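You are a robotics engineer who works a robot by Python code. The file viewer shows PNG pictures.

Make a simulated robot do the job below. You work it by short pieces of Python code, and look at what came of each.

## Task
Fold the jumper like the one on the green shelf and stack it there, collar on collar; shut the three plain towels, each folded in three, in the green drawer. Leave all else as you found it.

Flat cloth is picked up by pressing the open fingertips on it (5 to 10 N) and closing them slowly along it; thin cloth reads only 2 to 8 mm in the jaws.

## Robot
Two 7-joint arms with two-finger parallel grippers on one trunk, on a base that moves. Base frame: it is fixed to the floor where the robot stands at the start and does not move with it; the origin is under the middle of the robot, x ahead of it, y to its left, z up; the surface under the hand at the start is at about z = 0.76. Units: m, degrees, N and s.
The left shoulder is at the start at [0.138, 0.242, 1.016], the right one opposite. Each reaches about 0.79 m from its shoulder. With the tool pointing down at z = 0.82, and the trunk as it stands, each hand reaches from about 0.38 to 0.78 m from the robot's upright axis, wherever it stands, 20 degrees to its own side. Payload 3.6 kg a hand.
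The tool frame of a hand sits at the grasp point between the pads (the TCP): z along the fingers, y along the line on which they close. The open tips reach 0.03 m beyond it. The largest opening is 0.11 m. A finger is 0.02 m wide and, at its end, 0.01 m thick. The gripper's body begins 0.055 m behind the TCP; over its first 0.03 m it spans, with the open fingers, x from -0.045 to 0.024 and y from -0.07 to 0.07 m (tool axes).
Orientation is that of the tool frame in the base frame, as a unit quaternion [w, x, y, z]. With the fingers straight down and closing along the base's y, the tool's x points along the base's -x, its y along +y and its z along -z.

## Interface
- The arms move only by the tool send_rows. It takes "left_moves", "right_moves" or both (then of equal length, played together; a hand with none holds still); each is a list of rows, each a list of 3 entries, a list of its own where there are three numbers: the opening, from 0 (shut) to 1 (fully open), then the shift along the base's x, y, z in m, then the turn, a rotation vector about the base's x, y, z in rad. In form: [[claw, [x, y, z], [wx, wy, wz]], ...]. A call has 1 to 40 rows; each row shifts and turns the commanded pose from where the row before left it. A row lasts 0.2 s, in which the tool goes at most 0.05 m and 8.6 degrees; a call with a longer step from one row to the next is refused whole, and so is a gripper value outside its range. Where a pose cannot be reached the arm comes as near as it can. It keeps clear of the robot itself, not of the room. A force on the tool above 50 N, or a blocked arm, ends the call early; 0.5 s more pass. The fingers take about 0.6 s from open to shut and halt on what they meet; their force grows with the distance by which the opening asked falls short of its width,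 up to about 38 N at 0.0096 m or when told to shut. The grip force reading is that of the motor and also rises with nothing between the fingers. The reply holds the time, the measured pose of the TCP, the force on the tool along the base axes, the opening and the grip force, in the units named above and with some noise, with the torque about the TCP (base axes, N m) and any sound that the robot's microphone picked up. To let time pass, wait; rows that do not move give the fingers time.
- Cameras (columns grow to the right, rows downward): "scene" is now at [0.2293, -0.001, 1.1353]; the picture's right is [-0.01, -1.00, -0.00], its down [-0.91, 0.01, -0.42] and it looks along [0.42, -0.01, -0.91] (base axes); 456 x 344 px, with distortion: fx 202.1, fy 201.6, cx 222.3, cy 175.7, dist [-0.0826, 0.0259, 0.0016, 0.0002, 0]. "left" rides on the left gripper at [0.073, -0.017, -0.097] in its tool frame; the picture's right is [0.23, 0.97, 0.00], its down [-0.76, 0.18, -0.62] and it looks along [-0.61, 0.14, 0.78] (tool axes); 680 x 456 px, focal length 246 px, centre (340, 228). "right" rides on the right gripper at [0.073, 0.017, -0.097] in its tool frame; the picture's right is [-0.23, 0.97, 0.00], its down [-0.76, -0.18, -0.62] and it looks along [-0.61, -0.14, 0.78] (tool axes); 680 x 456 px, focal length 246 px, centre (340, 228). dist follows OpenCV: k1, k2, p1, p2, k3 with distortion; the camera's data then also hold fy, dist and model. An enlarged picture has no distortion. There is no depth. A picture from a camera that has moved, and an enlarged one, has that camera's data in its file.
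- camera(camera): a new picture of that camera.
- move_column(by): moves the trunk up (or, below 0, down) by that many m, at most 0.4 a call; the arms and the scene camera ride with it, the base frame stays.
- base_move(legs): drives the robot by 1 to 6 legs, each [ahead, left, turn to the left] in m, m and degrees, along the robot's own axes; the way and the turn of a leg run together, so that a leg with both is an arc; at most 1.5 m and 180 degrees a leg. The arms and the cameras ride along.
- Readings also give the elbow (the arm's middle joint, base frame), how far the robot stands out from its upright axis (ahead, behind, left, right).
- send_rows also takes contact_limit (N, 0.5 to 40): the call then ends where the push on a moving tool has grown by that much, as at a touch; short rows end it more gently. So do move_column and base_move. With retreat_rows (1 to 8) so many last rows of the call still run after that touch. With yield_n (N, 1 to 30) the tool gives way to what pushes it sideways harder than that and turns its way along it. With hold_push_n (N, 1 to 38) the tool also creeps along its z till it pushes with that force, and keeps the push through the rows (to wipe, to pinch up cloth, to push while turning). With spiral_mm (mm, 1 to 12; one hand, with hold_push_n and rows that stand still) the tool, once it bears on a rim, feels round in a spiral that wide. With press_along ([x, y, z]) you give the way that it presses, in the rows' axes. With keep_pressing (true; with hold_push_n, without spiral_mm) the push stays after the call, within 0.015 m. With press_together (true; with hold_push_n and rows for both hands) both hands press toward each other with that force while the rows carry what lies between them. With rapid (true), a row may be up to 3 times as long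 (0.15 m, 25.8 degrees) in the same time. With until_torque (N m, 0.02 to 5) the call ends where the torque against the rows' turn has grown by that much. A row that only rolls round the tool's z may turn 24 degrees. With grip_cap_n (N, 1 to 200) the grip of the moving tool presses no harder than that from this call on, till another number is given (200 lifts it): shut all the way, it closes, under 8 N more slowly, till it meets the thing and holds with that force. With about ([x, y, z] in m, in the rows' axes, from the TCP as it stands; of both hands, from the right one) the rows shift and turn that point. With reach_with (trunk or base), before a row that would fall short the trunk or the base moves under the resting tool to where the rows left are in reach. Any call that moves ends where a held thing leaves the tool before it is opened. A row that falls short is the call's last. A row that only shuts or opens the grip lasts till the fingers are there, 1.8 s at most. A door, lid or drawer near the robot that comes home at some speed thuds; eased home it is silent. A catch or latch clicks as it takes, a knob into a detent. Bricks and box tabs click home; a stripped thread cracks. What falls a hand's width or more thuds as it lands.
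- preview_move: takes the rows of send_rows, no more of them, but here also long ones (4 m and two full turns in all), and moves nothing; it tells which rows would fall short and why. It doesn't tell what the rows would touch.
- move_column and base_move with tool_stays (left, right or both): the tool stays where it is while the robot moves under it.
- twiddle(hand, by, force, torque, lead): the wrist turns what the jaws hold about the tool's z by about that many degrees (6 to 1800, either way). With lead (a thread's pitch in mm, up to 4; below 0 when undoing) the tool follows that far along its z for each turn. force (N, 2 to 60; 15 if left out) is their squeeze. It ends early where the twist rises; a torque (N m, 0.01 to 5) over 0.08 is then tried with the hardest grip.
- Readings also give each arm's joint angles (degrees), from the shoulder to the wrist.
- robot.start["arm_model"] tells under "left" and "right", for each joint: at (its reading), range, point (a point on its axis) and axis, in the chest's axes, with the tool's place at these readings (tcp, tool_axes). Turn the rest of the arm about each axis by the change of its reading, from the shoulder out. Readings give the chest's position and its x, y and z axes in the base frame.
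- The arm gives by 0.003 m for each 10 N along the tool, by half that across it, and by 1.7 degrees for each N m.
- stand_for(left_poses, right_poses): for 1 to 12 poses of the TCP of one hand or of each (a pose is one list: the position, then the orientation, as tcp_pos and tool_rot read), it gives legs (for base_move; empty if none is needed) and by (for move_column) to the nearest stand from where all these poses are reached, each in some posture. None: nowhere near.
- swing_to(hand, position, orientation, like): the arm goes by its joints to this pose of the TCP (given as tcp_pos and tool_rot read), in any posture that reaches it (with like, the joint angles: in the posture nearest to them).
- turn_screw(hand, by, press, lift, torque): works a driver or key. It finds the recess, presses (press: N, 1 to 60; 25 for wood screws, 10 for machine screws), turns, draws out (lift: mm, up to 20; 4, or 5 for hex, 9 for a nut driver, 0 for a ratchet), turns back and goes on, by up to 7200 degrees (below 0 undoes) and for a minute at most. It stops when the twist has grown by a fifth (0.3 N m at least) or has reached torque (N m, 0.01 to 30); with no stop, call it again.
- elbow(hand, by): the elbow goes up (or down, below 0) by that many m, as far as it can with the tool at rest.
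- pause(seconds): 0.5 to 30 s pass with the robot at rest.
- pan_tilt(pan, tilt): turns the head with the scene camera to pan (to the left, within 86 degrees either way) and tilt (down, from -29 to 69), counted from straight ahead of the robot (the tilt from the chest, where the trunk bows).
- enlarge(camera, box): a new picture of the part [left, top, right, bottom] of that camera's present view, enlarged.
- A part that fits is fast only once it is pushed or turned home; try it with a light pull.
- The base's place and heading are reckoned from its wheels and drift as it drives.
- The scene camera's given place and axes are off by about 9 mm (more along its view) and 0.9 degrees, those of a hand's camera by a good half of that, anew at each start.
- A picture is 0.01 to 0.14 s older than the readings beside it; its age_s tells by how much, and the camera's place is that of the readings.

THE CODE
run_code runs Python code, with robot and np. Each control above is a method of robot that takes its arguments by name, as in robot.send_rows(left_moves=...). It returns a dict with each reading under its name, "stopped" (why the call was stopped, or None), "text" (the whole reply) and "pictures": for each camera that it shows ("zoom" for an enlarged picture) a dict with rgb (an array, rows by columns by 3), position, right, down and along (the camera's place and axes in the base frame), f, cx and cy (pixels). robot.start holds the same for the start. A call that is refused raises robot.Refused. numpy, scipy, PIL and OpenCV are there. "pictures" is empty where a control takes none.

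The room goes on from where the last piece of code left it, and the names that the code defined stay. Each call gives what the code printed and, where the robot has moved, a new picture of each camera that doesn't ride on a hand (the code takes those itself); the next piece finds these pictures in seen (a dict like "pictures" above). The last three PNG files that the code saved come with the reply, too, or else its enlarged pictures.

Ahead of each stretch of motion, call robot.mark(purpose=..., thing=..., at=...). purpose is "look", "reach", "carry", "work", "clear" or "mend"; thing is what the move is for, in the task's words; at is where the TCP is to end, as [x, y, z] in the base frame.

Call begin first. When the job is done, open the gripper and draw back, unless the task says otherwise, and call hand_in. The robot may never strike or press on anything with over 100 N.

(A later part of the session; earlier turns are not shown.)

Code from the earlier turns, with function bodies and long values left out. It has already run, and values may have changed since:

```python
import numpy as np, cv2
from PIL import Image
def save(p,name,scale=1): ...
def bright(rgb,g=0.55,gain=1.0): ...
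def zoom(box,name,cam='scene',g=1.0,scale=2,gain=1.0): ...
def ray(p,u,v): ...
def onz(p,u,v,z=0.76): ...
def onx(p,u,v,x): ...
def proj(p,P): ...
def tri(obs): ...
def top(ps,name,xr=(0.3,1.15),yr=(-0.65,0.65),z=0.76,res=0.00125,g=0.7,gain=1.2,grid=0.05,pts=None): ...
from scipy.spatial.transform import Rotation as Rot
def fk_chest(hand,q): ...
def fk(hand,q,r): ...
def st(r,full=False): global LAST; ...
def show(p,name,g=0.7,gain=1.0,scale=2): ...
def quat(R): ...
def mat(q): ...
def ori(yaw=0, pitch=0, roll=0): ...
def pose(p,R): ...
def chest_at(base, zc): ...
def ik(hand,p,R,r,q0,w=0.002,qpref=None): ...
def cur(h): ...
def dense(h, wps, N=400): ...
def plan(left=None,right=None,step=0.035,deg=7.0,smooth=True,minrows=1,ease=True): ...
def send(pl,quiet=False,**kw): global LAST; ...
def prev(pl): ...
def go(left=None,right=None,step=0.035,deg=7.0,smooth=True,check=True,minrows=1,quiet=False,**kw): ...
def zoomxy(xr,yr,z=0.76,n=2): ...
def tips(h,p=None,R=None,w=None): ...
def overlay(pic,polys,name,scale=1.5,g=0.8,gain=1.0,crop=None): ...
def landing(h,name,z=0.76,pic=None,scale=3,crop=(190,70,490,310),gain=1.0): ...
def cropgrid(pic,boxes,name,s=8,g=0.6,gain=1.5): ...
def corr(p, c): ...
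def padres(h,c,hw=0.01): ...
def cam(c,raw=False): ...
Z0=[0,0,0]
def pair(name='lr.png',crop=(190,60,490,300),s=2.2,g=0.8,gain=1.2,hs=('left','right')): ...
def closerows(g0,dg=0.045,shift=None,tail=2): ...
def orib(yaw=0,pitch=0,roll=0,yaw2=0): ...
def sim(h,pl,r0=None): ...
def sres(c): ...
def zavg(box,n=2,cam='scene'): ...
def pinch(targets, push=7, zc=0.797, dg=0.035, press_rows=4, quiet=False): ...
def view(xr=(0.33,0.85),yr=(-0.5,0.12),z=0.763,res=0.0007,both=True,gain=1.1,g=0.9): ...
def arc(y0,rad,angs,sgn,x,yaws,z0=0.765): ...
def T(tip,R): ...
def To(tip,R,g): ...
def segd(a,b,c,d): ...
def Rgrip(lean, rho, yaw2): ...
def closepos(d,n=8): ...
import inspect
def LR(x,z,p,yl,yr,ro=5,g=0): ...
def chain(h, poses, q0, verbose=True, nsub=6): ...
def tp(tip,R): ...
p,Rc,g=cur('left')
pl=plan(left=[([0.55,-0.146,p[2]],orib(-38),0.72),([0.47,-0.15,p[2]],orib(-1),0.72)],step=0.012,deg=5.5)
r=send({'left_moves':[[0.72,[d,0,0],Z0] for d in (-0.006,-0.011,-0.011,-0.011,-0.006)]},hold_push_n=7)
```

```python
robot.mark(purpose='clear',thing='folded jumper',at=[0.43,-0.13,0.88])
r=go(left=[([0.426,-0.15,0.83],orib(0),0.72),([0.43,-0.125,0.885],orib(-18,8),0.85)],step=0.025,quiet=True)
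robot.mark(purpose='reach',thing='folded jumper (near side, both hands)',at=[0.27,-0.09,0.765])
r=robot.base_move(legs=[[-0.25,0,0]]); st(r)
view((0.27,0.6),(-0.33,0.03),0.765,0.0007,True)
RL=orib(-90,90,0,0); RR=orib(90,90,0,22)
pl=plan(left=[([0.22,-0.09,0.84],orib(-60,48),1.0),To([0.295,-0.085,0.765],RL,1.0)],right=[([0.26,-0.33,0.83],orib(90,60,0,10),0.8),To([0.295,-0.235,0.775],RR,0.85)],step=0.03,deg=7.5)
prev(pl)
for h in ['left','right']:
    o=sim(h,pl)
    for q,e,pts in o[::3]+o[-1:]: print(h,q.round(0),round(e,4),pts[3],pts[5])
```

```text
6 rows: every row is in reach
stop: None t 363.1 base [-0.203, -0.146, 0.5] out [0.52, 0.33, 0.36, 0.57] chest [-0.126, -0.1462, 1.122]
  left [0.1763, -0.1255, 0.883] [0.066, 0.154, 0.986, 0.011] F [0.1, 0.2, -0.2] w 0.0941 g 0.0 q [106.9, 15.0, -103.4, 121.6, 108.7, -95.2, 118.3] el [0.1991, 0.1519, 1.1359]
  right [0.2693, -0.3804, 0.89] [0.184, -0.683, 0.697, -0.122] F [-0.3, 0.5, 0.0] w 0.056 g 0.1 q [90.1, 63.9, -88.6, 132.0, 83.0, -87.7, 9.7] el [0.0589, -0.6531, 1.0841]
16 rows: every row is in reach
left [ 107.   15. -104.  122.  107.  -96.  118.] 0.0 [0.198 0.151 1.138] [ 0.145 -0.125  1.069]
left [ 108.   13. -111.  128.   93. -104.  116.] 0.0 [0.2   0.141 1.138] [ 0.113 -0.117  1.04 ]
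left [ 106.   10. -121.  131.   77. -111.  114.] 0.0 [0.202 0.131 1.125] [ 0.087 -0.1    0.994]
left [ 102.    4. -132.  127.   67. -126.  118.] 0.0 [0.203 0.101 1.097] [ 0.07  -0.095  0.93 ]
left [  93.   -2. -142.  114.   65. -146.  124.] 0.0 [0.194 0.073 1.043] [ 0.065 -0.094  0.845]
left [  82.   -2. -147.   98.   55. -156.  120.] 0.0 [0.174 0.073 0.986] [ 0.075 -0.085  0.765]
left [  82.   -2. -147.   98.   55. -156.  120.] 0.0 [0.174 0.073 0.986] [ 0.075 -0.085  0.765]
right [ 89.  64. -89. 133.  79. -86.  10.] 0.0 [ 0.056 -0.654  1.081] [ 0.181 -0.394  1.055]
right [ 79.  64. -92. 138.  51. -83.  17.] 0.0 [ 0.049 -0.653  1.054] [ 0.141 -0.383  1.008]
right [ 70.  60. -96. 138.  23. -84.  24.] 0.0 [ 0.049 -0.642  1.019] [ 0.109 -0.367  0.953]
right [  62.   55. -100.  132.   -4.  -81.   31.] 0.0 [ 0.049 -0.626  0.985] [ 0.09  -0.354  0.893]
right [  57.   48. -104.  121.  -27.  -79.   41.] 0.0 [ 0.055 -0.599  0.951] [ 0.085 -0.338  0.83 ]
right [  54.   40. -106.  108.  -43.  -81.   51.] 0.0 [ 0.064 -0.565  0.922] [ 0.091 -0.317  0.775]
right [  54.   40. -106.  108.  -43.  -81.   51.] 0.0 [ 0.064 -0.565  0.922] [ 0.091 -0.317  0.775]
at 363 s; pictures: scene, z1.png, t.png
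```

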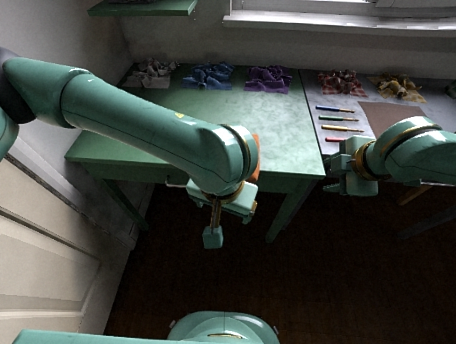

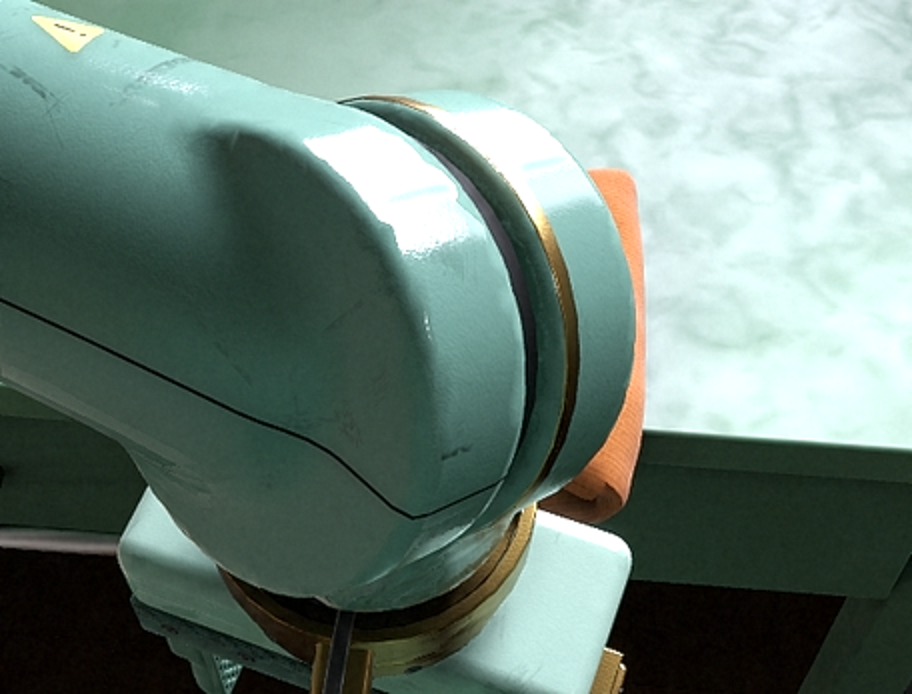

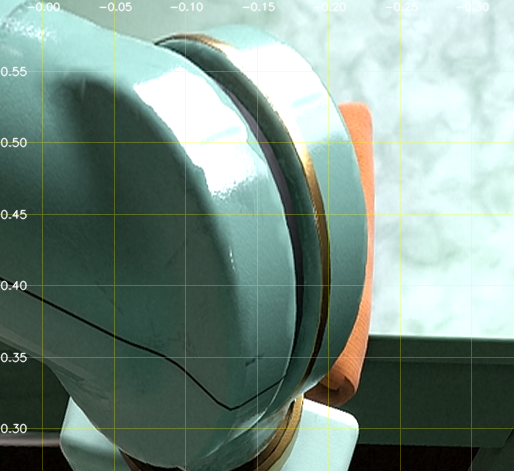

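```python
RL=orib(-90,90,0,-4)
for Lw in [[([0.25,-0.05,0.88],orib(-75,25),1.0),([0.28,-0.04,0.82],orib(-90,62,0,-8),1.0),To([0.30,-0.08,0.765],RL,1.0)],
           [([0.27,-0.03,0.89],orib(-65,30),1.0),([0.30,-0.02,0.86],orib(-90,68,0,-10),1.0),To([0.30,-0.08,0.765],RL,1.0)]]:
    pl=plan(left=Lw,step=0.03,deg=7.5); prev(pl)
    o=sim('left',pl)
    for q,e,pts in o[::3]+o[-1:]: print(q.round(0),round(e,4),pts[3],pts[5])
# solutions family at the final pose
r0=LAST
for q0 in [[54,30,-106,100,-43,-81,51],[60,15,-110,95,-30,-90,60],[70,5,-125,95,0,-110,80]]:
    q,e,a,pts=ik('left',tp([0.30,-0.08,0.765],RL),RL,r0,q0); print(q.round(0),e,pts[3])
```

```text
19 rows: every row is in reach
[ 107.   16. -104.  122.  108.  -96.  114.] 0.0 [0.197 0.158 1.135] [ 0.153 -0.121  1.071]
[ 106.   22. -104.  124.  102. -100.   92.] 0.0 [0.188 0.191 1.129] [ 0.163 -0.09   1.066]
[ 104.   28. -104.  126.   93. -101.   69.] 0.0 [0.178 0.221 1.118] [ 0.168 -0.062  1.058]
[ 100.   31. -106.  129.   76. -101.   56.] 0.0 [0.17  0.236 1.101] [ 0.155 -0.045  1.034]
[  93.   32. -117.  129.   43. -102.   55.] 0.0 [0.163 0.24  1.062] [ 0.127 -0.028  0.958]
[  82.   27. -125.  119.   16. -112.   64.] 0.0 [0.153 0.221 1.002] [ 0.099 -0.026  0.861]
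[  67.   18. -124.  100.    2. -125.   74.] 0.0 [0.128 0.17  0.928] [ 0.081 -0.065  0.765]
[  67.   18. -124.  100.    2. -125.   74.] 0.0 [0.128 0.17  0.928] [ 0.081 -0.065  0.765]
19 rows: every row is in reach
[ 107.   17. -104.  122.  108.  -96.  114.] 0.0 [0.196 0.161 1.137] [ 0.155 -0.118  1.072]
[ 106.   26. -104.  125.   99. -100.   91.] 0.0 [0.181 0.21  1.132] [ 0.171 -0.072  1.069]
[ 104.   33. -105.  127.   85.  -99.   68.] 0.0 [0.165 0.247 1.12 ] [ 0.176 -0.035  1.058]
[ 101.   35. -109.  131.   63. -100.   60.] 0.0 [0.158 0.257 1.103] [ 0.154 -0.021  1.024]
[  97.   36. -119.  131.   34.  -99.   55.] 0.0 [0.153 0.263 1.081] [ 0.135 -0.002  0.966]
[  86.   32. -125.  123.   11. -109.   61.] 0.0 [0.15  0.243 1.024] [ 0.112 -0.006  0.882]
[  65.   18. -122.  100.   -1. -124.   72.] 0.0 [0.124 0.173 0.924] [ 0.081 -0.065  0.765]
[  65.   18. -122.  100.   -1. -124.   72.] 0.0 [0.124 0.173 0.924] [ 0.081 -0.065  0.765]
[ 43.  25. -94. 100. -32. -97.  45.] 1.1476244078214847e-06 [0.04  0.204 0.865]
[  51.   24. -103.  100.  -23. -106.   53.] 1.553054558985331e-06 [0.069 0.2   0.883]
[  67.   18. -124.  100.    2. -125.   74.] 1.6482424607866287e-06 [0.128 0.17  0.928]
at 363 s; pictures: scene
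```

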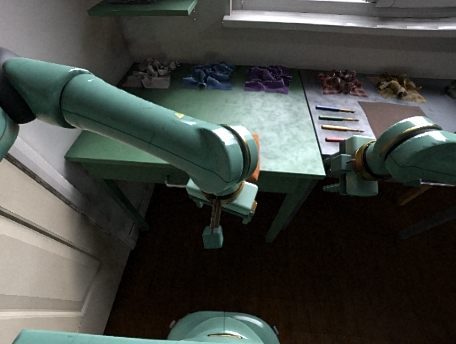

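```python
RR=orib(90,90,0,20)
r=go(left=[([0.245,-0.05,0.88],orib(-75,25),1.0),([0.27,-0.04,0.82],orib(-90,62,0,-8),1.0),To([0.30,-0.08,0.765],RL,1.0)],
     right=[([0.265,-0.36,0.865],orib(90,42,3,3),0.6),([0.26,-0.31,0.815],orib(90,66,0,11),0.8),To([0.295,-0.23,0.772],RR,0.85)],step=0.03,deg=7.5)
pair(crop=(140,40,540,340),s=1.7)
view((0.25,0.58),(-0.33,0.03),0.765,0.0007,True)
```

```text
19 rows: every row is in reach
stop: None t 367.3 base [-0.2026, -0.146, 0.5] out [0.51, 0.33, 0.38, 0.48] chest [-0.1249, -0.1462, 1.1216]
  left [0.2704, -0.0777, 0.7648] [0.518, 0.516, 0.484, 0.482] F [0.5, 0.3, 1.9] w 0.11 g 0.1 q [66.6, 17.8, -123.9, 100.0, 1.8, -125.5, 74.6] el [0.1291, 0.1709, 0.927]
  right [0.2671, -0.2399, 0.7718] [0.579, -0.578, 0.407, -0.406] F [0.2, 0.3, 0.2] w 0.093 g 0.0 q [53.3, 37.9, -105.2, 107.2, -40.6, -84.2, 50.6] el [0.066, -0.555, 0.9141]
  extra {"left joints allow a turn about the tool's z of": [280.0, -150.0], "right joints allow a turn about the tool's z of": [150.0, -260.0]}
at 367 s; pictures: scene, lr.png, z1.png, t.png
```

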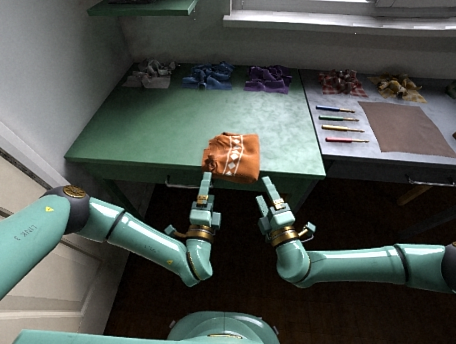

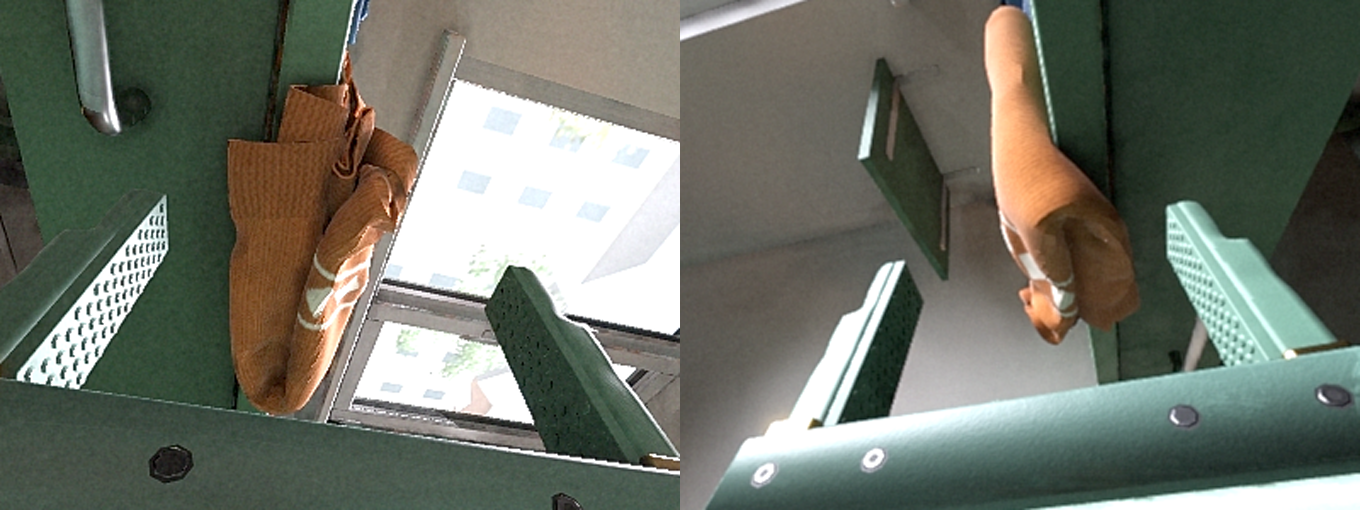

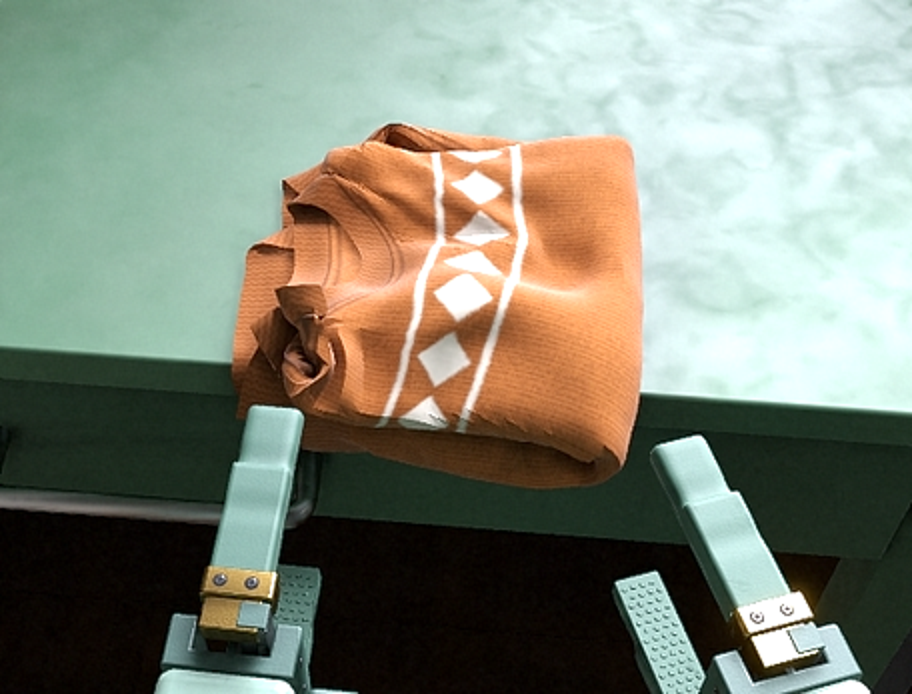

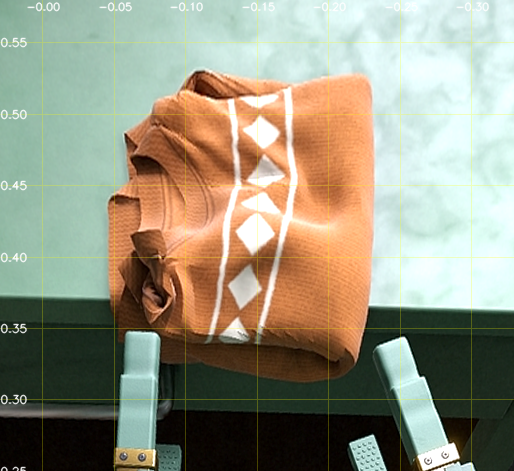

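```python
PL=cam('left'); PR=cam('right'); PS=cam('scene')
def edge_x(y): return 0.378+0.035*y
ys=np.linspace(-0.32,0.05,12)
E=np.array([[edge_x(y),y,0.76] for y in ys])
def draw(pic,lines,name,crop,s=3,g=0.8,gain=1.2,rot=None,dots=None):
    im=cv2.resize(bright(pic['rgb'][crop[1]:crop[3],crop[0]:crop[2]],g,gain),None,fx=s,fy=s,interpolation=cv2.INTER_CUBIC)
    for P,c in lines:
        uv=(proj(pic,np.array(P,float))-np.array(crop[:2])+0.5)*s
        cv2.polylines(im,[uv.astype(np.int32)],False,c,1,cv2.LINE_AA)
    if dots is not None:
        for P in dots:
            uv=(proj(pic,np.array([P],float))[0]-np.array(crop[:2])+0.5)*s; cv2.circle(im,(int(uv[0]),int(uv[1])),4,(255,0,0),1)
    if rot is not None: im=np.ascontiguousarray(np.rot90(im,rot))
    if name: Image.fromarray(im).save(name)
    return im
lines=[(E,(255,255,0))]+[([[0.345,y,z] for y in ys],c) for z,c in [(0.72,(0,255,255)),(0.80,(255,0,255))]]
draw(PL,lines,'l.png',(160,40,480,320)); draw(PR,lines,'r.png',(200,20,520,300))
for h in ['left','right']: print(tips(h))
```

```text
[array([[ 0.3  , -0.09 ,  0.71 ],
       [ 0.301, -0.07 ,  0.71 ],
       [ 0.301, -0.07 ,  0.7  ],
       [ 0.3  , -0.09 ,  0.7  ]]), array([[ 0.3  , -0.089,  0.82 ],
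       [ 0.301, -0.07 ,  0.82 ],
       [ 0.301, -0.07 ,  0.83 ],
       [ 0.3  , -0.089,  0.83 ]])]
[array([[ 0.292, -0.22 ,  0.818],
       [ 0.299, -0.239,  0.818],
       [ 0.299, -0.239,  0.828],
       [ 0.292, -0.22 ,  0.828]]), array([[ 0.292, -0.22 ,  0.725],
       [ 0.299, -0.239,  0.725],
       [ 0.299, -0.239,  0.715],
       [ 0.292, -0.22 ,  0.715]])]
at 367 s; pictures: l.png, r.png
```

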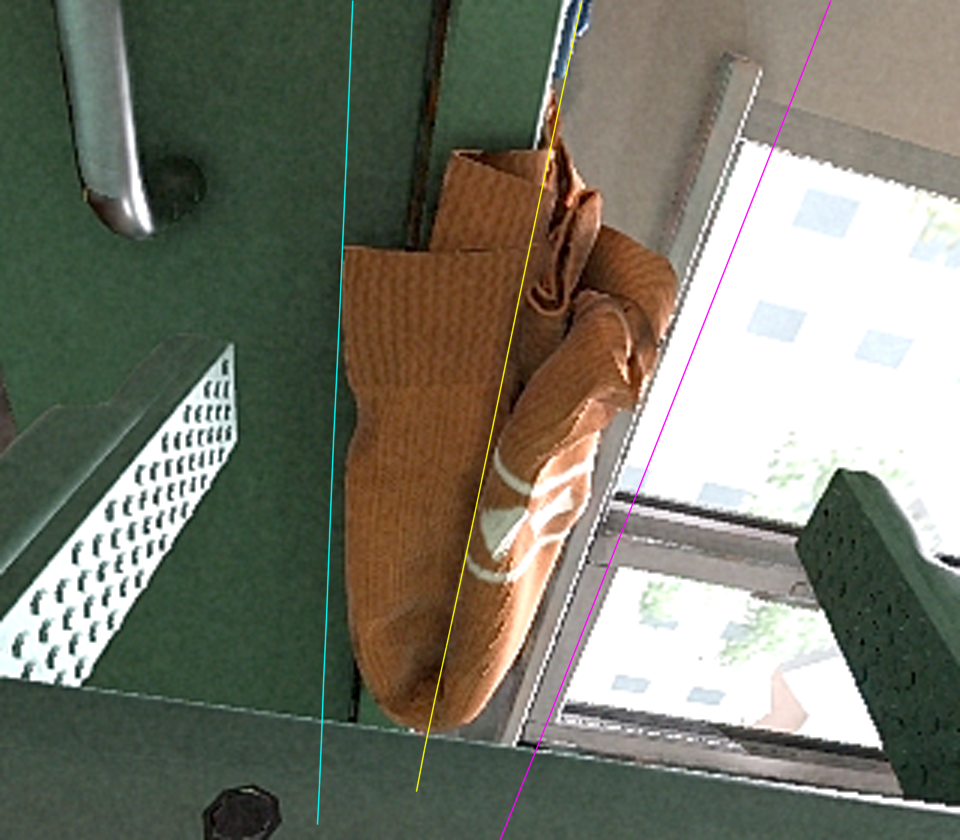

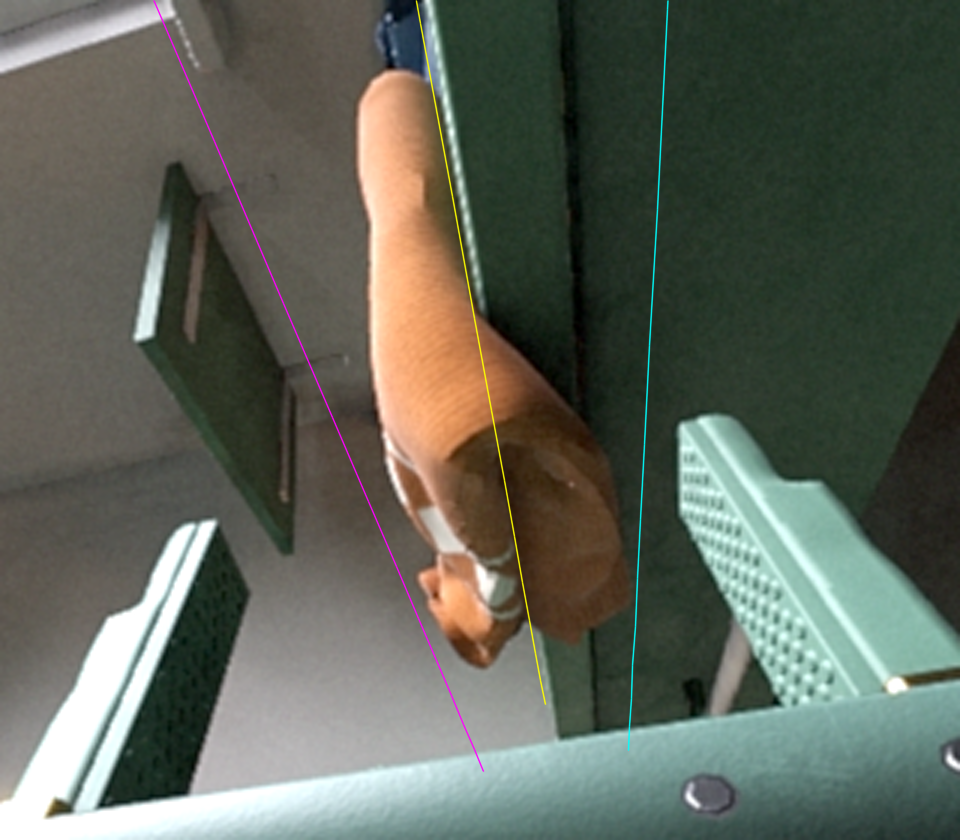

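```python
def Rfar(lean,pitch,yaw2):
    # closing along x, camera toward -y, fingers pointing toward +y by lean, toward +x by pitch
    return Rot.from_euler('z',yaw2,degrees=True).as_matrix()@Rot.from_euler('y',-pitch,degrees=True).as_matrix()@Rot.from_euler('x',lean,degrees=True).as_matrix()@ori(90)
def pose(tip,R): return [float(v) for v in tp(tip,R)]+[float(v) for v in quat(R)]
RLs=orib(-90,65,0,-3)
for lean,pitch,y2 in [(45,10,-30),(35,0,-25),(20,0,-15),(0,0,0)]:
    R_=Rfar(lean,pitch,y2)
    try:
        s=robot.stand_for(left_poses=[pose([0.89,0.275,1.095],RLs),pose([0.89,0.17,1.25],RLs)],right_poses=[pose([1.018,0.262,1.09],R_),pose([1.018,0.16,1.25],R_)])
        print(lean,pitch,y2,R_[:,2],s['text'])
    except Exception as e: print(e)
print([k for k in robot.start.keys()])
print(PS['position'],PS['along'])
for v in (312,320,330,343):
    o,d=ray(PS,222,v); print(v,[ (z,(o+d*(z-o[2])/d[2])[:2]-np.array([-0.2026,-0.146])) for z in (0.76,0.63,0.4,0.25,0.0)])
Z=zavg([130,270,320,344],n=2); show(Z,'z1.png',0.6,1.5)
```

```text
45 10 -30 [ 0.46   0.551 -0.696] legs: None
by: None
35 0 -25 [ 0.242  0.52  -0.819] legs: None
by: None
20 0 -15 [ 0.089  0.33  -0.94 ] legs: None
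by: None
0 0 0 [ 0.  0. -1.] legs: None
by: None
['stopped', 'text', 'time', 'left_tcp_pos', 'left_tool_rot', 'left_wrist_force', 'left_torque', 'left_width', 'left_grasp_force', 'left_joint angles', 'left_elbow', 'right_tcp_pos', 'right_tool_rot', 'right_wrist_force', 'right_torque', 'right_width', 'right_grasp_force', 'right_joint angles', 'right_elbow', 'trunk travel left (down, up)', 'robot x, y, heading', 'stands out', 'chest position', 'chest axes', 'head pan, tilt', 'pictures', 'arm_model']
[-0.016 -0.144  1.262] [ 0.579  0.046 -0.814]
312 [(0.76, array([0.191, 0.007])), (0.63, array([0.193, 0.008])), (0.4, array([0.195, 0.011])), (0.25, array([0.196, 0.012])), (0.0, array([0.199, 0.015]))]
320 [(0.76, array([0.177, 0.006])), (0.63, array([0.175, 0.007])), (0.4, array([0.17 , 0.009])), (0.25, array([0.167, 0.01 ])), (0.0, array([0.163, 0.012]))]
330 [(0.76, array([0.16 , 0.005])), (0.63, array([0.153, 0.006])), (0.4, array([0.141, 0.007])), (0.25, array([0.133, 0.008])), (0.0, array([0.119, 0.009]))]
343 [(0.76, array([0.138, 0.004])), (0.63, array([0.126, 0.004])), (0.4, array([0.104, 0.004])), (0.25, array([0.09 , 0.005])), (0.0, array([0.066, 0.005]))]
at 367 s; pictures: scene, z1.png
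```

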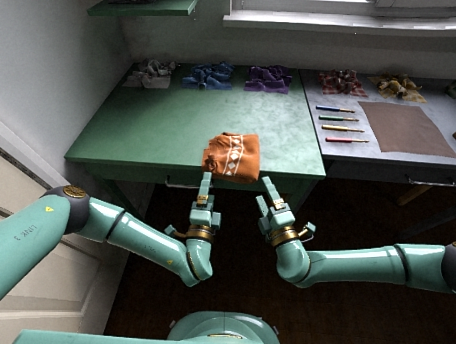

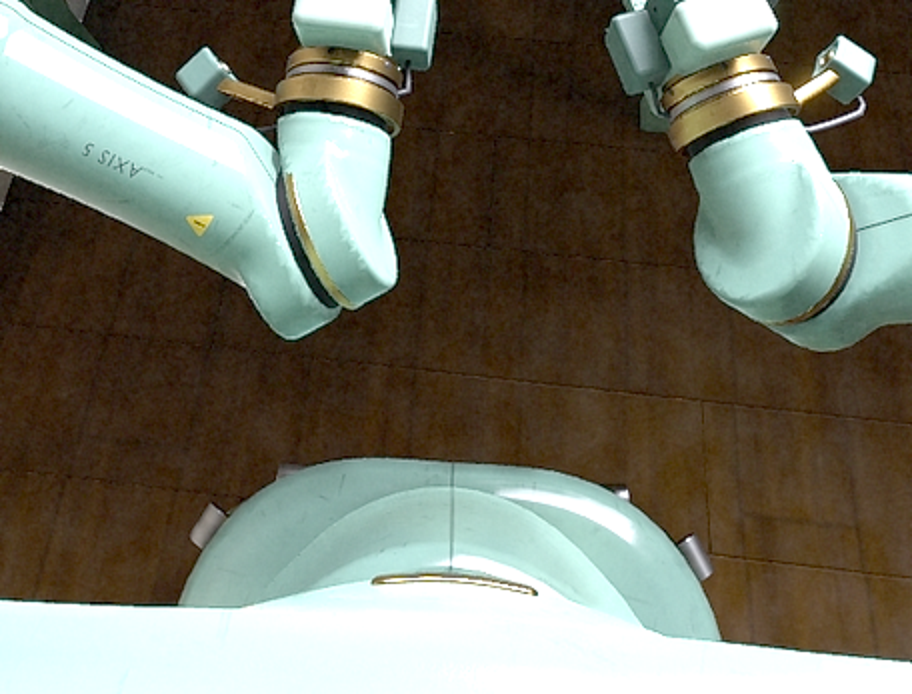

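```python
def sf(l=None,r=None):
    kw={}
    if l: kw['left_poses']=l
    if r: kw['right_poses']=r
    s=robot.stand_for(**kw)
    if s['legs'] is None: return None
    x,y,h=LAST['robot x, y, heading']
    for a,b,t in s['legs']:
        hh=np.radians(h+t/2); k=1 if abs(t)<1e-3 else np.sin(np.radians(t/2))/np.radians(t/2)
        x+=k*(a*np.cos(hh)-b*np.sin(hh)); y+=k*(a*np.sin(hh)+b*np.cos(hh)); h+=t
    return s['legs'],s['by'],np.round([x,y,h],3)
for x in (0.7,0.8,0.85,0.9,0.95,1.0,1.05):
    print('vert left',x,sf(l=[pose([x,0.1,1.09],orib(-90))]))
for x in (0.89,0.95,1.02,1.1,1.15):
    print('horiz left',x,sf(l=[pose([x,0.275,1.095],RLs)]))
for lean,pitch,y2 in [(60,10,-35),(45,10,-30),(35,0,-25)]:
    print('right',lean,sf(r=[pose([1.018,0.262,1.09],Rfar(lean,pitch,y2))]))
```

```text
vert left 0.7 ([[0.375, 0.0, 0.0]], 0.0, array([ 0.172, -0.143,  0.5  ]))
vert left 0.8 ([[0.375, 0.075, 0.0], [0.0, 0.0, -30.0]], 0.0, array([  0.172,  -0.068, -29.5  ]))
vert left 0.85 ([[0.375, 0.075, 0.0], [0.0, 0.0, -60.0]], 0.0, array([  0.172,  -0.068, -59.5  ]))
vert left 0.9 ([[0.375, 0.15, 0.0], [0.0, 0.0, -60.0]], 0.1, array([  0.171,   0.007, -59.5  ]))
vert left 0.95 ([[0.375, 0.15, 0.0], [0.0, 0.0, -60.0]], 0.1, array([  0.171,   0.007, -59.5  ]))
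vert left 1.0 None
vert left 1.05 None
horiz left 0.89 ([[0.375, 0.0, 0.0]], 0.0, array([ 0.172, -0.143,  0.5  ]))
horiz left 0.95 ([[0.375, 0.0, 0.0], [0.0, 0.0, -15.0]], 0.0, array([  0.172,  -0.143, -14.5  ]))
horiz left 1.02 ([[0.375, 0.15, 0.0], [0.0, 0.0, -30.0]], 0.0, array([  0.171,   0.007, -29.5  ]))
horiz left 1.1 ([[0.375, 0.3, 0.0], [0.0, 0.0, -60.0]], 0.0, array([  0.17 ,   0.157, -59.5  ]))
horiz left 1.15 ([[0.375, 0.3, 0.0], [0.0, 0.0, -60.0]], 0.0, array([  0.17 ,   0.157, -59.5  ]))
right 60 ([[0.375, 0.225, 0.0], [0.0, 0.0, 60.0]], 0.0, array([ 0.17 ,  0.082, 60.5  ]))
right 45 ([[0.375, 0.225, 0.0], [0.0, 0.0, 60.0]], 0.0, array([ 0.17 ,  0.082, 60.5  ]))
right 35 ([[0.375, 0.225, 0.0], [0.0, 0.0, 60.0]], 0.0, array([ 0.17 ,  0.082, 60.5  ]))
at 367 s; pictures: scene
```

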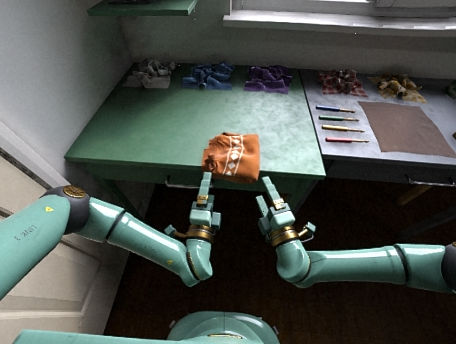

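```python
def Redge(pitch,yaw2,flip=0):
    # closing along y (before yaw2), fingers toward +x by pitch; flip=0: camera toward the robot/below, 180: camera on the far/upper side
    return orib(flip,pitch,0,yaw2)
qL0=[67,18,-124,100,2,-125,74]; qL1=[80,5,-100,50,0,-40,20]
qR0=[95,5,-97,51,100,-60,20]
def best(h,tip,R,ch,inits):
    res=[]
    for q0 in inits:
        q,e,a,pts=ik(h,tp(tip,R),R,ch,q0,w=0.001); res.append((e+a*0.002,q,pts))
    return min(res,key=lambda t:t[0])
for bx,by,th,zc in [(0.18,0.11,33,1.2),(0.18,0.10,28,1.2),(0.18,0.09,22,1.2),(0.18,0.09,22,1.14),(0.18,0.08,15,1.15),(0.18,0.10,28,1.14)]:
    ch=chest_at((bx,by,th),zc); sh=ch['chest position']+np.array(ch['chest axes']).T@np.array([0.019,0.242,0])
    print('base',bx,by,th,zc,'L shoulder',sh)
    for tip,R_ in [([0.89,0.16,1.24],orib(-90,80,0,-5)),([0.89,0.275,1.095],orib(-90,68,0,-5))]:
        e,q,pts=best('left',tip,R_,ch,[qL1]); print('   L',round(e,3),q.round(0),pts[3])
    for pit,y2 in [(45,20),(55,20)]:
        for tip in ([0.99,0.165,1.24],[0.99,0.28,1.09]):
            e,q,pts=best('right',tip,Redge(pit,y2,180),ch,[[95,5,-97,51,100,-60,-90],[95,5,-97,51,100,-60,20]]); print('   R',pit,round(e,3),q.round(0),pts[3])
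```

```text
base 0.18 0.11 33 1.2 L shoulder [0.112 0.354 1.197]
   L 0.034 [110. -23. -90.  52.  41. -41.  -7.] [0.42  0.377 1.251]
   L 0.0 [ 98. -18. -94.  44.  52. -35. -27.] [0.421 0.407 1.192]
   R 45 0.0 [ 123.   45.  -94.   66.  100.  -86. -119.] [ 0.67  -0.097  1.295]
   R 45 0.0 [ 110.   31. -103.   61.   86.  -67. -109.] [ 0.683 -0.014  1.246]
   R 55 0.0 [ 122.   51.  -94.   79.   86.  -77. -113.] [ 0.668 -0.127  1.28 ]
   R 55 0.0 [ 109.   35. -104.   72.   68.  -62.  -96.] [ 0.686 -0.037  1.237]
base 0.18 0.1 28 1.2 L shoulder [0.134 0.349 1.197]
   L 0.0 [108. -22. -85.  48.  41. -48. -10.] [0.444 0.351 1.243]
   L 0.0 [ 102.   -7. -100.   57.   49.  -38.  -13.] [0.436 0.433 1.208]
   R 45 0.0 [ 122.   33.  -93.   57.  101.  -82. -123.] [ 0.656 -0.087  1.302]
   R 45 0.0 [ 108.   18. -102.   47.   89.  -64. -116.] [0.66  0.003 1.241]
   R 55 0.0 [ 121.   40.  -96.   71.   87.  -72. -115.] [ 0.656 -0.123  1.291]
   R 55 0.0 [ 109.   23. -106.   61.   71.  -58. -100.] [ 0.667 -0.026  1.239]
base 0.18 0.09 22 1.2 L shoulder [0.16  0.343 1.197]
   L 0.0 [108. -10. -87.  61.  41. -55.  -3.] [0.467 0.379 1.247]
   L 0.0 [ 104.    4. -103.   68.   45.  -42.   -4.] [0.451 0.456 1.22 ]
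   R 45 0.0 [ 120.   18.  -92.   41.  102.  -79. -131.] [ 0.633 -0.064  1.303]
   R 45 0.001 [ 104.   -6.  -97.   11.   98.  -60. -139.] [0.602 0.067 1.222]
   R 55 0.0 [ 120.   27.  -96.   60.   89.  -68. -120.] [ 0.638 -0.11   1.298]
   R 55 0.0 [ 107.    8. -107.   44.   78.  -52. -110.] [ 0.636 -0.004  1.232]
base 0.18 0.09 22 1.14 L shoulder [0.174 0.349 1.136]
   L 0.0 [115. -10. -81.  61.  49. -60.  -9.] [0.476 0.38  1.213]
   L 0.0 [110.   7. -95.  73.  54. -50. -10.] [0.459 0.471 1.181]
   R 45 0.0 [ 127.   14.  -89.   33.  106.  -87. -134.] [ 0.632 -0.041  1.271]
   R 45 0.0 [ 114.    1.  -96.   26.   97.  -69. -129.] [0.63  0.037 1.199]
   R 55 0.0 [ 127.   25.  -92.   56.   95.  -75. -122.] [ 0.642 -0.099  1.262]
   R 55 0.0 [ 115.   11. -103.   50.   81.  -60. -110.] [ 0.649 -0.015  1.203]
base 0.18 0.08 15 1.15 L shoulder [0.203 0.337 1.146]
   L 0.0 [115.   3. -84.  74.  49. -66.  -1.] [0.5   0.403 1.223]
   L 0.0 [111.  19. -99.  84.  51. -53.  -2.] [0.473 0.488 1.196]
   R 45 0.016 [ 124.   -4.  -83.   11.  103.  -79. -146.] [ 0.589 -0.008  1.27 ]
   R 45 0.029 [ 110.  -14.  -91.   11.   93.  -60. -139.] [0.584 0.046 1.191]
   R 55 0.0 [ 124.    8.  -92.   37.   97.  -69. -132.] [ 0.611 -0.07   1.267]
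   R 55 0.004 [ 109.  -15. -100.   11.   93.  -51. -136.] [0.583 0.049 1.182]
base 0.18 0.1 28 1.14 L shoulder [0.147 0.357 1.136]
   L 0.0 [115. -23. -78.  47.  48. -52. -17.] [0.452 0.351 1.208]
   L 0.0 [107.  -5. -91.  62.  56. -47. -19.] [0.444 0.451 1.168]
   R 45 0.0 [ 129.   31.  -91.   51.  105.  -90. -125.] [ 0.659 -0.07   1.268]
   R 45 0.0 [ 116.   20.  -99.   51.   93.  -72. -115.] [ 0.671 -0.003  1.209]
   R 55 0.0 [ 128.   38.  -92.   68.   93.  -80. -117.] [ 0.662 -0.111  1.254]
   R 55 0.0 [ 116.   26. -102.   65.   77.  -65. -102.] [ 0.677 -0.033  1.206]
at 367 s; pictures: none, as the robot has not moved
```

```python
RL=orib(-90,90,0,-8)
RF=orib(180,45,0,38)
Lw=[To([0.335,-0.088,0.769],RL,1.0),To([0.364,-0.093,0.769],RL,1.0),To([0.353,-0.092,0.776],RL,0.66),To([0.365,-0.094,0.779],RL,0.41)]
Rw=[To([0.295,-0.245,0.825],orib(105,84,0,24),0.7),To([0.34,-0.235,0.87],orib(130,70,0,30),0.55),To([0.41,-0.18,0.87],orib(160,55,0,35),0.5),To([0.465,-0.112,0.835],RF,0.5)]
pl=plan(left=Lw,right=Rw,step=0.03,deg=8)
prev(pl)
for h in ['left','right']:
    o=sim(h,pl)
    for q,e,pts in o[::4]+o[-1:]: print(h,q.round(0),round(e,4),pts[3],pts[5])
# simple hand model for clearances
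def boxpts(x,y,z,n=5):
    g=np.stack(np.meshgrid(np.linspace(*x,n),np.linspace(*y,n+2),np.linspace(*z,n),indexing='ij'),-1).reshape(-1,3); return g
def handpts(h,p,R,w=0.005):
    s=-1 if h=='left' else 1
    P=[boxpts((-.01,.01),(-w/2-.012,w/2+.012),(-0.055,0.03)),boxpts((-.045,.024),(-.07,.07),(-.11,-.055)),boxpts((-.06,-.03),(-.025,.025),(-.15,-.10)),
       boxpts((.06,.10),(s*.017-.02,s*.017+.02),(-.125,-.085),3)]
    a=np.linspace(0,2*np.pi,12,endpoint=False)
    P+=[np.stack([0.047*np.cos(a),0.047*np.sin(a),np.full(12,z)],1) for z in np.linspace(-.12,-.23,6)]
    return np.vstack(P)@R.T+p
from scipy.spatial import cKDTree
def clear(pl_,Rl,pr_,Rr,wl=0.005,wr=0.005):
    A=handpts('left',pl_,Rl,wl); B=handpts('right',pr_,Rr,wr); d,i=cKDTree(A).query(B); k=d.argmin(); return round(float(d[k]),3),A[i[k]],B[k]
for y2 in (25,38,45):
  for nd,ti in [(0,-8),(22,-8),(22,-15)]:
    Ra=orib(-90,90-nd,0,ti); Rb=orib(180,45,0,y2)
    print(y2,nd,ti,clear(tp([0.365,-0.094,0.76],Ra),Ra,tp([0.485,-0.10,0.765],Rb),Rb))
```

```text
15 rows: every row is in reach
left [  68.   17. -125.   99.    2. -123.   75.] 0.0 [0.134 0.169 0.934] [ 0.09  -0.063  0.766]
left [  75.   15. -128.   93.    1. -112.   75.] 0.0 [0.156 0.155 0.961] [ 0.14  -0.061  0.769]
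left [  75.   15. -128.   93.    1. -112.   75.] 0.0 [0.157 0.156 0.962] [ 0.14  -0.062  0.772]
left [  76.   15. -128.   95.    2. -113.   74.] 0.0 [0.158 0.158 0.965] [ 0.139 -0.062  0.778]
left [  77.   15. -128.   94.    2. -111.   74.] 0.0 [0.16  0.155 0.968] [ 0.147 -0.063  0.779]
right [  56.   41. -107.  111.  -38.  -83.   45.] 0.0 [ 0.07  -0.567  0.928] [ 0.09  -0.313  0.791]
right [  83.   49. -115.  129.  -14.  -70.    6.] 0.0 [ 0.106 -0.604  1.032] [ 0.128 -0.341  0.912]
right [ 109.   38. -128.  119.    8.  -51.  -24.] 0.0 [ 0.159 -0.558  1.13 ] [ 0.212 -0.321  0.973]
right [ 123.   10. -143.   95.   20.  -25.  -44.] 0.0 [ 0.196 -0.42   1.204] [ 0.305 -0.248  0.999]
right [ 120.   -1. -147.   80.   37.  -13.  -69.] 0.0 [ 0.2   -0.363  1.19 ] [ 0.342 -0.208  0.991]
25 0 -8 (0.021, array([ 0.366, -0.084,  0.774]), array([ 0.372, -0.075,  0.793]))
25 22 -8 (0.022, array([ 0.372, -0.085,  0.773]), array([ 0.372, -0.075,  0.793]))
25 22 -15 (0.022, array([ 0.373, -0.086,  0.773]), array([ 0.372, -0.075,  0.793]))
38 0 -8 (0.02, array([ 0.364, -0.099,  0.774]), array([ 0.369, -0.101,  0.793]))
38 22 -8 (0.02, array([ 0.37 , -0.1  ,  0.773]), array([ 0.369, -0.101,  0.793]))
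38 22 -15 (0.02, array([ 0.369, -0.1  ,  0.773]), array([ 0.369, -0.101,  0.793]))
45 0 -8 (0.023, array([ 0.364, -0.104,  0.774]), array([ 0.371, -0.116,  0.793]))
45 22 -8 (0.023, array([ 0.369, -0.105,  0.773]), array([ 0.371, -0.116,  0.793]))
45 22 -15 (0.023, array([ 0.368, -0.105,  0.773]), array([ 0.371, -0.116,  0.793]))
at 367 s; pictures: scene
```

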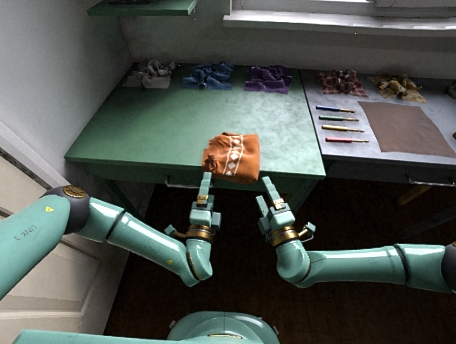

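```python
RF=orib(180,42,0,38)
for Rw in [[To([0.295,-0.26,0.83],orib(90,78,0,20),0.7),To([0.34,-0.28,0.87],orib(100,48,0,20),0.55),To([0.41,-0.22,0.87],orib(140,36,0,28),0.5),To([0.465,-0.112,0.835],RF,0.5)],
           [To([0.295,-0.26,0.83],orib(95,78,0,20),0.7),To([0.34,-0.27,0.87],orib(125,52,0,24),0.55),To([0.41,-0.21,0.87],orib(160,40,0,30),0.5),To([0.465,-0.112,0.835],RF,0.5)]]:
    pl=plan(right=Rw,step=0.03,deg=8); prev(pl)
    o=sim('right',pl)
    for q,e,pts in o[::4]+o[-1:]: print(q.round(0),round(e,4),pts[3],pts[5])
for b in [(-0.2,-0.146,0.5),(-0.1,-0.146,0.5),(-0.1,-0.146,15)]:
    ch=chest_at(b,1.122)
    for q0 in [[90,20,-100,80,90,-40,-120],[70,20,-90,80,0,-20,-30]]:
        q,e,a,pts=ik('right',tp([0.485,-0.1,0.765],RF),RF,ch,q0); print(b,q.round(0),round(e,4),pts[3])
    q,e,a,pts=ik('left',tp([0.365,-0.094,0.76],RL),RL,ch,LAST['left_joint angles']); print('   left',q.round(0),round(e,4),pts[3])
```

```text
20 rows: every row is in reach
[  55.   41. -105.  112.  -37.  -83.   47.] 0.0 [ 0.067 -0.569  0.927] [ 0.089 -0.312  0.795]
[  80.   53. -104.  135.   13.  -75.   17.] 0.0 [ 0.09  -0.619  1.032] [ 0.129 -0.342  0.958]
[ 101.   47. -107.  122.   53.  -63.  -22.] 0.0 [ 0.13  -0.596  1.105] [ 0.222 -0.332  1.027]
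[ 109.   33. -112.  104.   73.  -55.  -63.] 0.0 [ 0.174 -0.531  1.141] [ 0.292 -0.284  1.047]
[ 107.   22. -114.   90.   71.  -44.  -97.] 0.0 [ 0.197 -0.474  1.131] [ 0.327 -0.239  1.024]
[ 104.   12. -117.   78.   72.  -36. -120.] 0.0 [ 0.207 -0.426  1.116] [ 0.349 -0.203  0.998]
18 rows: every row is in reach
[  56.   41. -105.  112.  -37.  -83.   46.] 0.0 [ 0.068 -0.569  0.928] [ 0.089 -0.313  0.796]
[  80.   53. -109.  134.    1.  -73.   10.] 0.0 [ 0.089 -0.618  1.028] [ 0.117 -0.345  0.936]
[ 107.   48. -118.  127.   37.  -59.  -28.] 0.0 [ 0.128 -0.599  1.121] [ 0.196 -0.34   1.011]
[ 120.   28. -129.  108.   58.  -41.  -67.] 0.0 [ 0.175 -0.513  1.189] [ 0.277 -0.29   1.036]
[ 118.    6. -137.   83.   67.  -21. -100.] 0.0 [ 0.203 -0.4    1.181] [ 0.341 -0.215  1.005]
[ 117.    2. -140.   78.   70.  -17. -106.] 0.0 [ 0.204 -0.379  1.177] [ 0.349 -0.203  0.998]
(-0.2, -0.146, 0.5) [  89.    8. -107.   62.   69.  -35. -133.] 0.0 [ 0.201 -0.399  1.039]
(-0.2, -0.146, 0.5) [  91.    7. -110.   62.   70.  -33. -132.] 0.0 [ 0.203 -0.396  1.047]
   left [  74.   13. -128.   90.    0. -111.   75.] 0.0 [0.157 0.149 0.956]
(-0.1, -0.146, 0.5) [  83.   18. -100.   92.   49.  -54. -107.] 0.0 [ 0.285 -0.455  1.013]
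(-0.1, -0.146, 0.5) [ 112.   -0. -143.   92.   31.  -31.  -58.] 0.0 [ 0.309 -0.366  1.151]
   left [  64.   17. -126.  103.   -1. -128.   75.] 0.0 [0.223 0.169 0.916]
(-0.1, -0.146, 15) [ 79.  40. -96. 108.  42. -61. -96.] 0.0 [ 0.329 -0.465  1.011]
(-0.1, -0.146, 15) [ 108.   28. -135.  108.   32.  -48.  -63.] 0.0 [ 0.365 -0.403  1.125]
   left [  70.    2. -132.   93.   -2. -115.   71.] 0.0 [0.177 0.167 0.933]
at 367 s; pictures: scene
```

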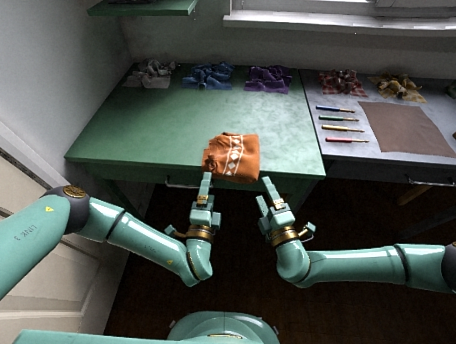

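```python
robot.mark(purpose='reach',thing='folded jumper (both collar-end corners)',at=[0.335,-0.09,0.76])
Rw=[To([0.295,-0.26,0.83],orib(90,78,0,20),0.7),To([0.34,-0.28,0.87],orib(100,48,0,20),0.55),To([0.41,-0.22,0.87],orib(140,36,0,28),0.5),To([0.46,-0.135,0.85],orib(176,41,0,37),0.5)]
r=go(left=Lw,right=Rw,step=0.03,deg=8)
PL=cam('left'); draw(PL,lines[:1],'l.png',(200,60,520,340))
show(cam('right'),'r.png',0.8,1.1,1.5)
Z=zoomxy((0.3,0.58),(-0.3,0.02),0.77); show(Z,'z1.png',0.9,1.1)
```

```text
19 rows: every row is in reach
stop: None t 371.7 base [-0.2026, -0.146, 0.5] out [0.69, 0.33, 0.37, 0.38] chest [-0.1248, -0.1461, 1.1221]
  left [0.3365, -0.0901, 0.7794] [0.532, 0.535, 0.464, 0.464] F [0.1, 0.2, 1.5] w 0.0445 g 0.1 q [76.4, 14.9, -127.3, 93.8, 1.5, -110.9, 73.0] el [0.1601, 0.156, 0.9679]
  right [0.445, -0.1467, 0.8727] [-0.121, 0.897, 0.269, 0.329] F [0.2, 0.2, 0.0] w 0.054 g 0.0 q [106.7, 16.6, -115.9, 83.0, 74.1, -38.4, -116.2] el [0.204, -0.4481, 1.129]
  extra {"left joints allow a turn about the tool's z of": [260.0, -160.0], "right joints allow a turn about the tool's z of": [340.0, -80.0]}
at 372 s; pictures: scene, l.png, r.png, z1.png
```

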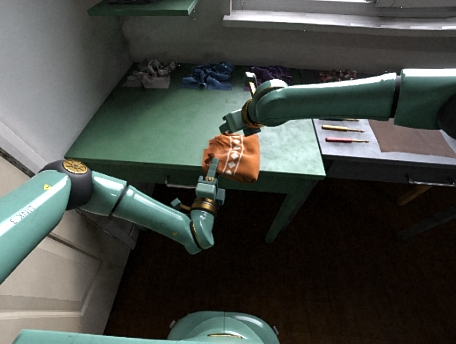

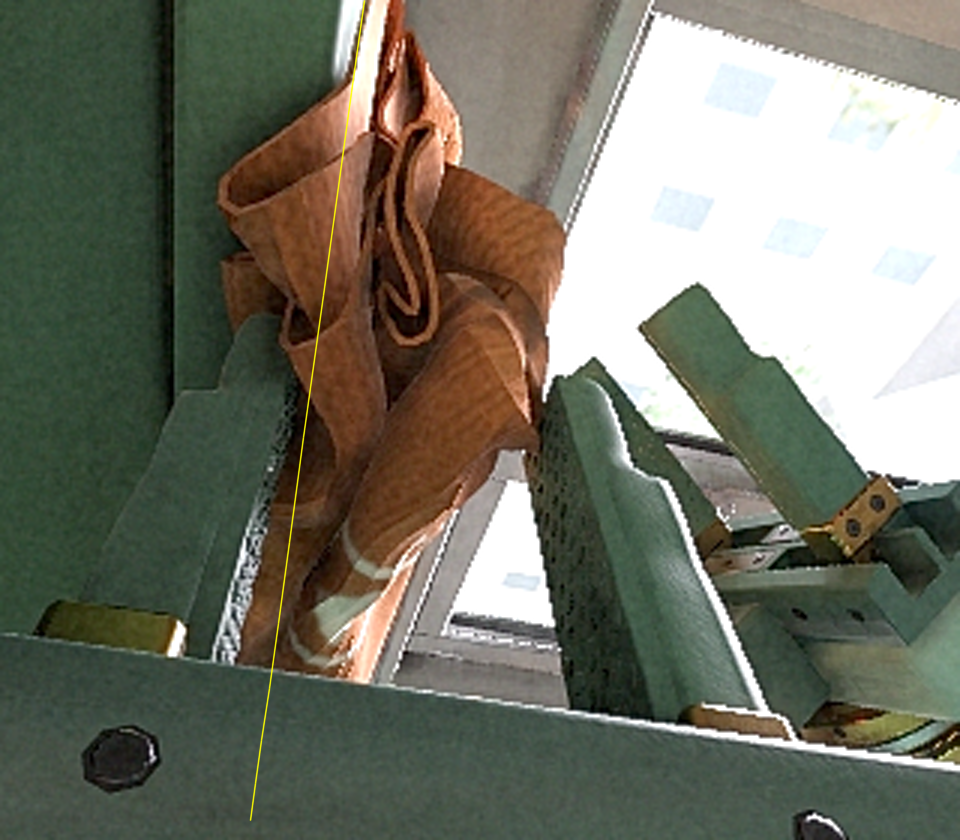

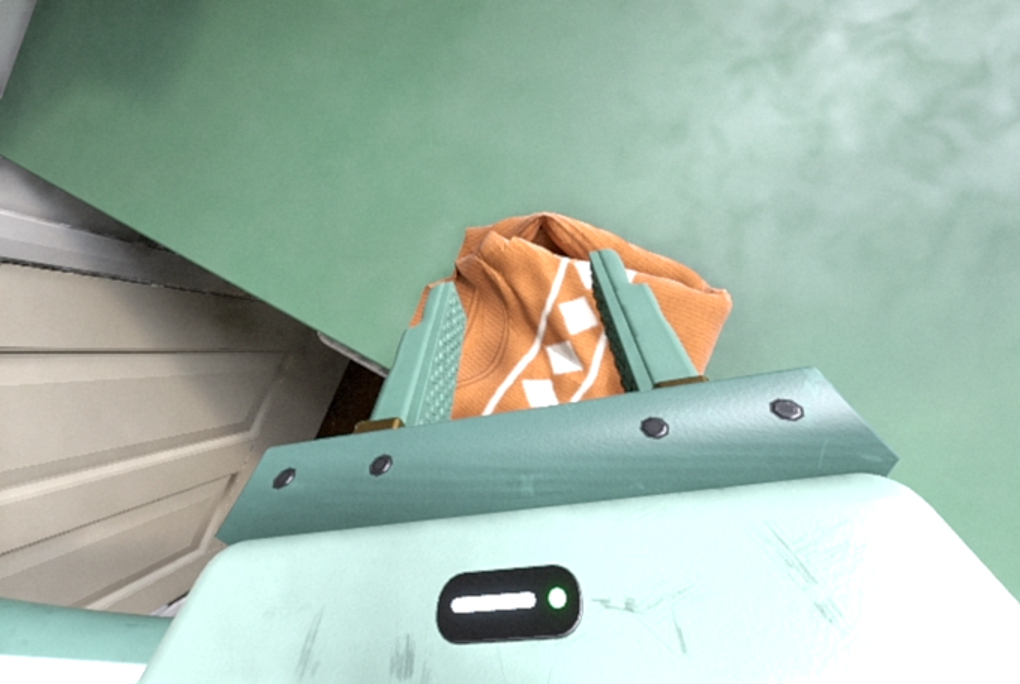

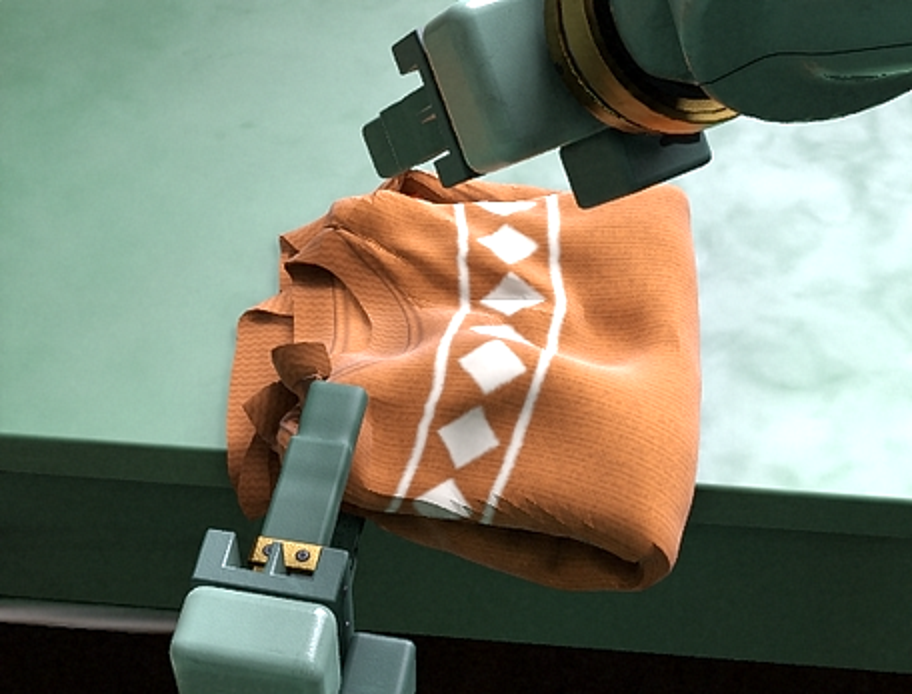

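```python
Zl=zavg([250,80,430,300],n=2,cam='left') if 'cam' in inspect.signature(zavg).parameters else None
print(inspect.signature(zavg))
if Zl is None: Zl=zavg([250,80,430,300],2,'left')
im=bright(Zl['rgb'],0.7,1.4); Image.fromarray(np.ascontiguousarray(np.rot90(im,1))).save('l.png')
Zr=zavg([270,110,500,290],2,'right'); show(Zr,'r.png',0.9,1.0)
top([Zr],'t.png',xr=(0.42,0.56),yr=(-0.2,-0.02),z=0.772,res=0.00022,grid=0.02,g=0.9,gain=1.0)
```

```text
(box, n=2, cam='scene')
at 372 s; pictures: l.png, r.png, t.png
```

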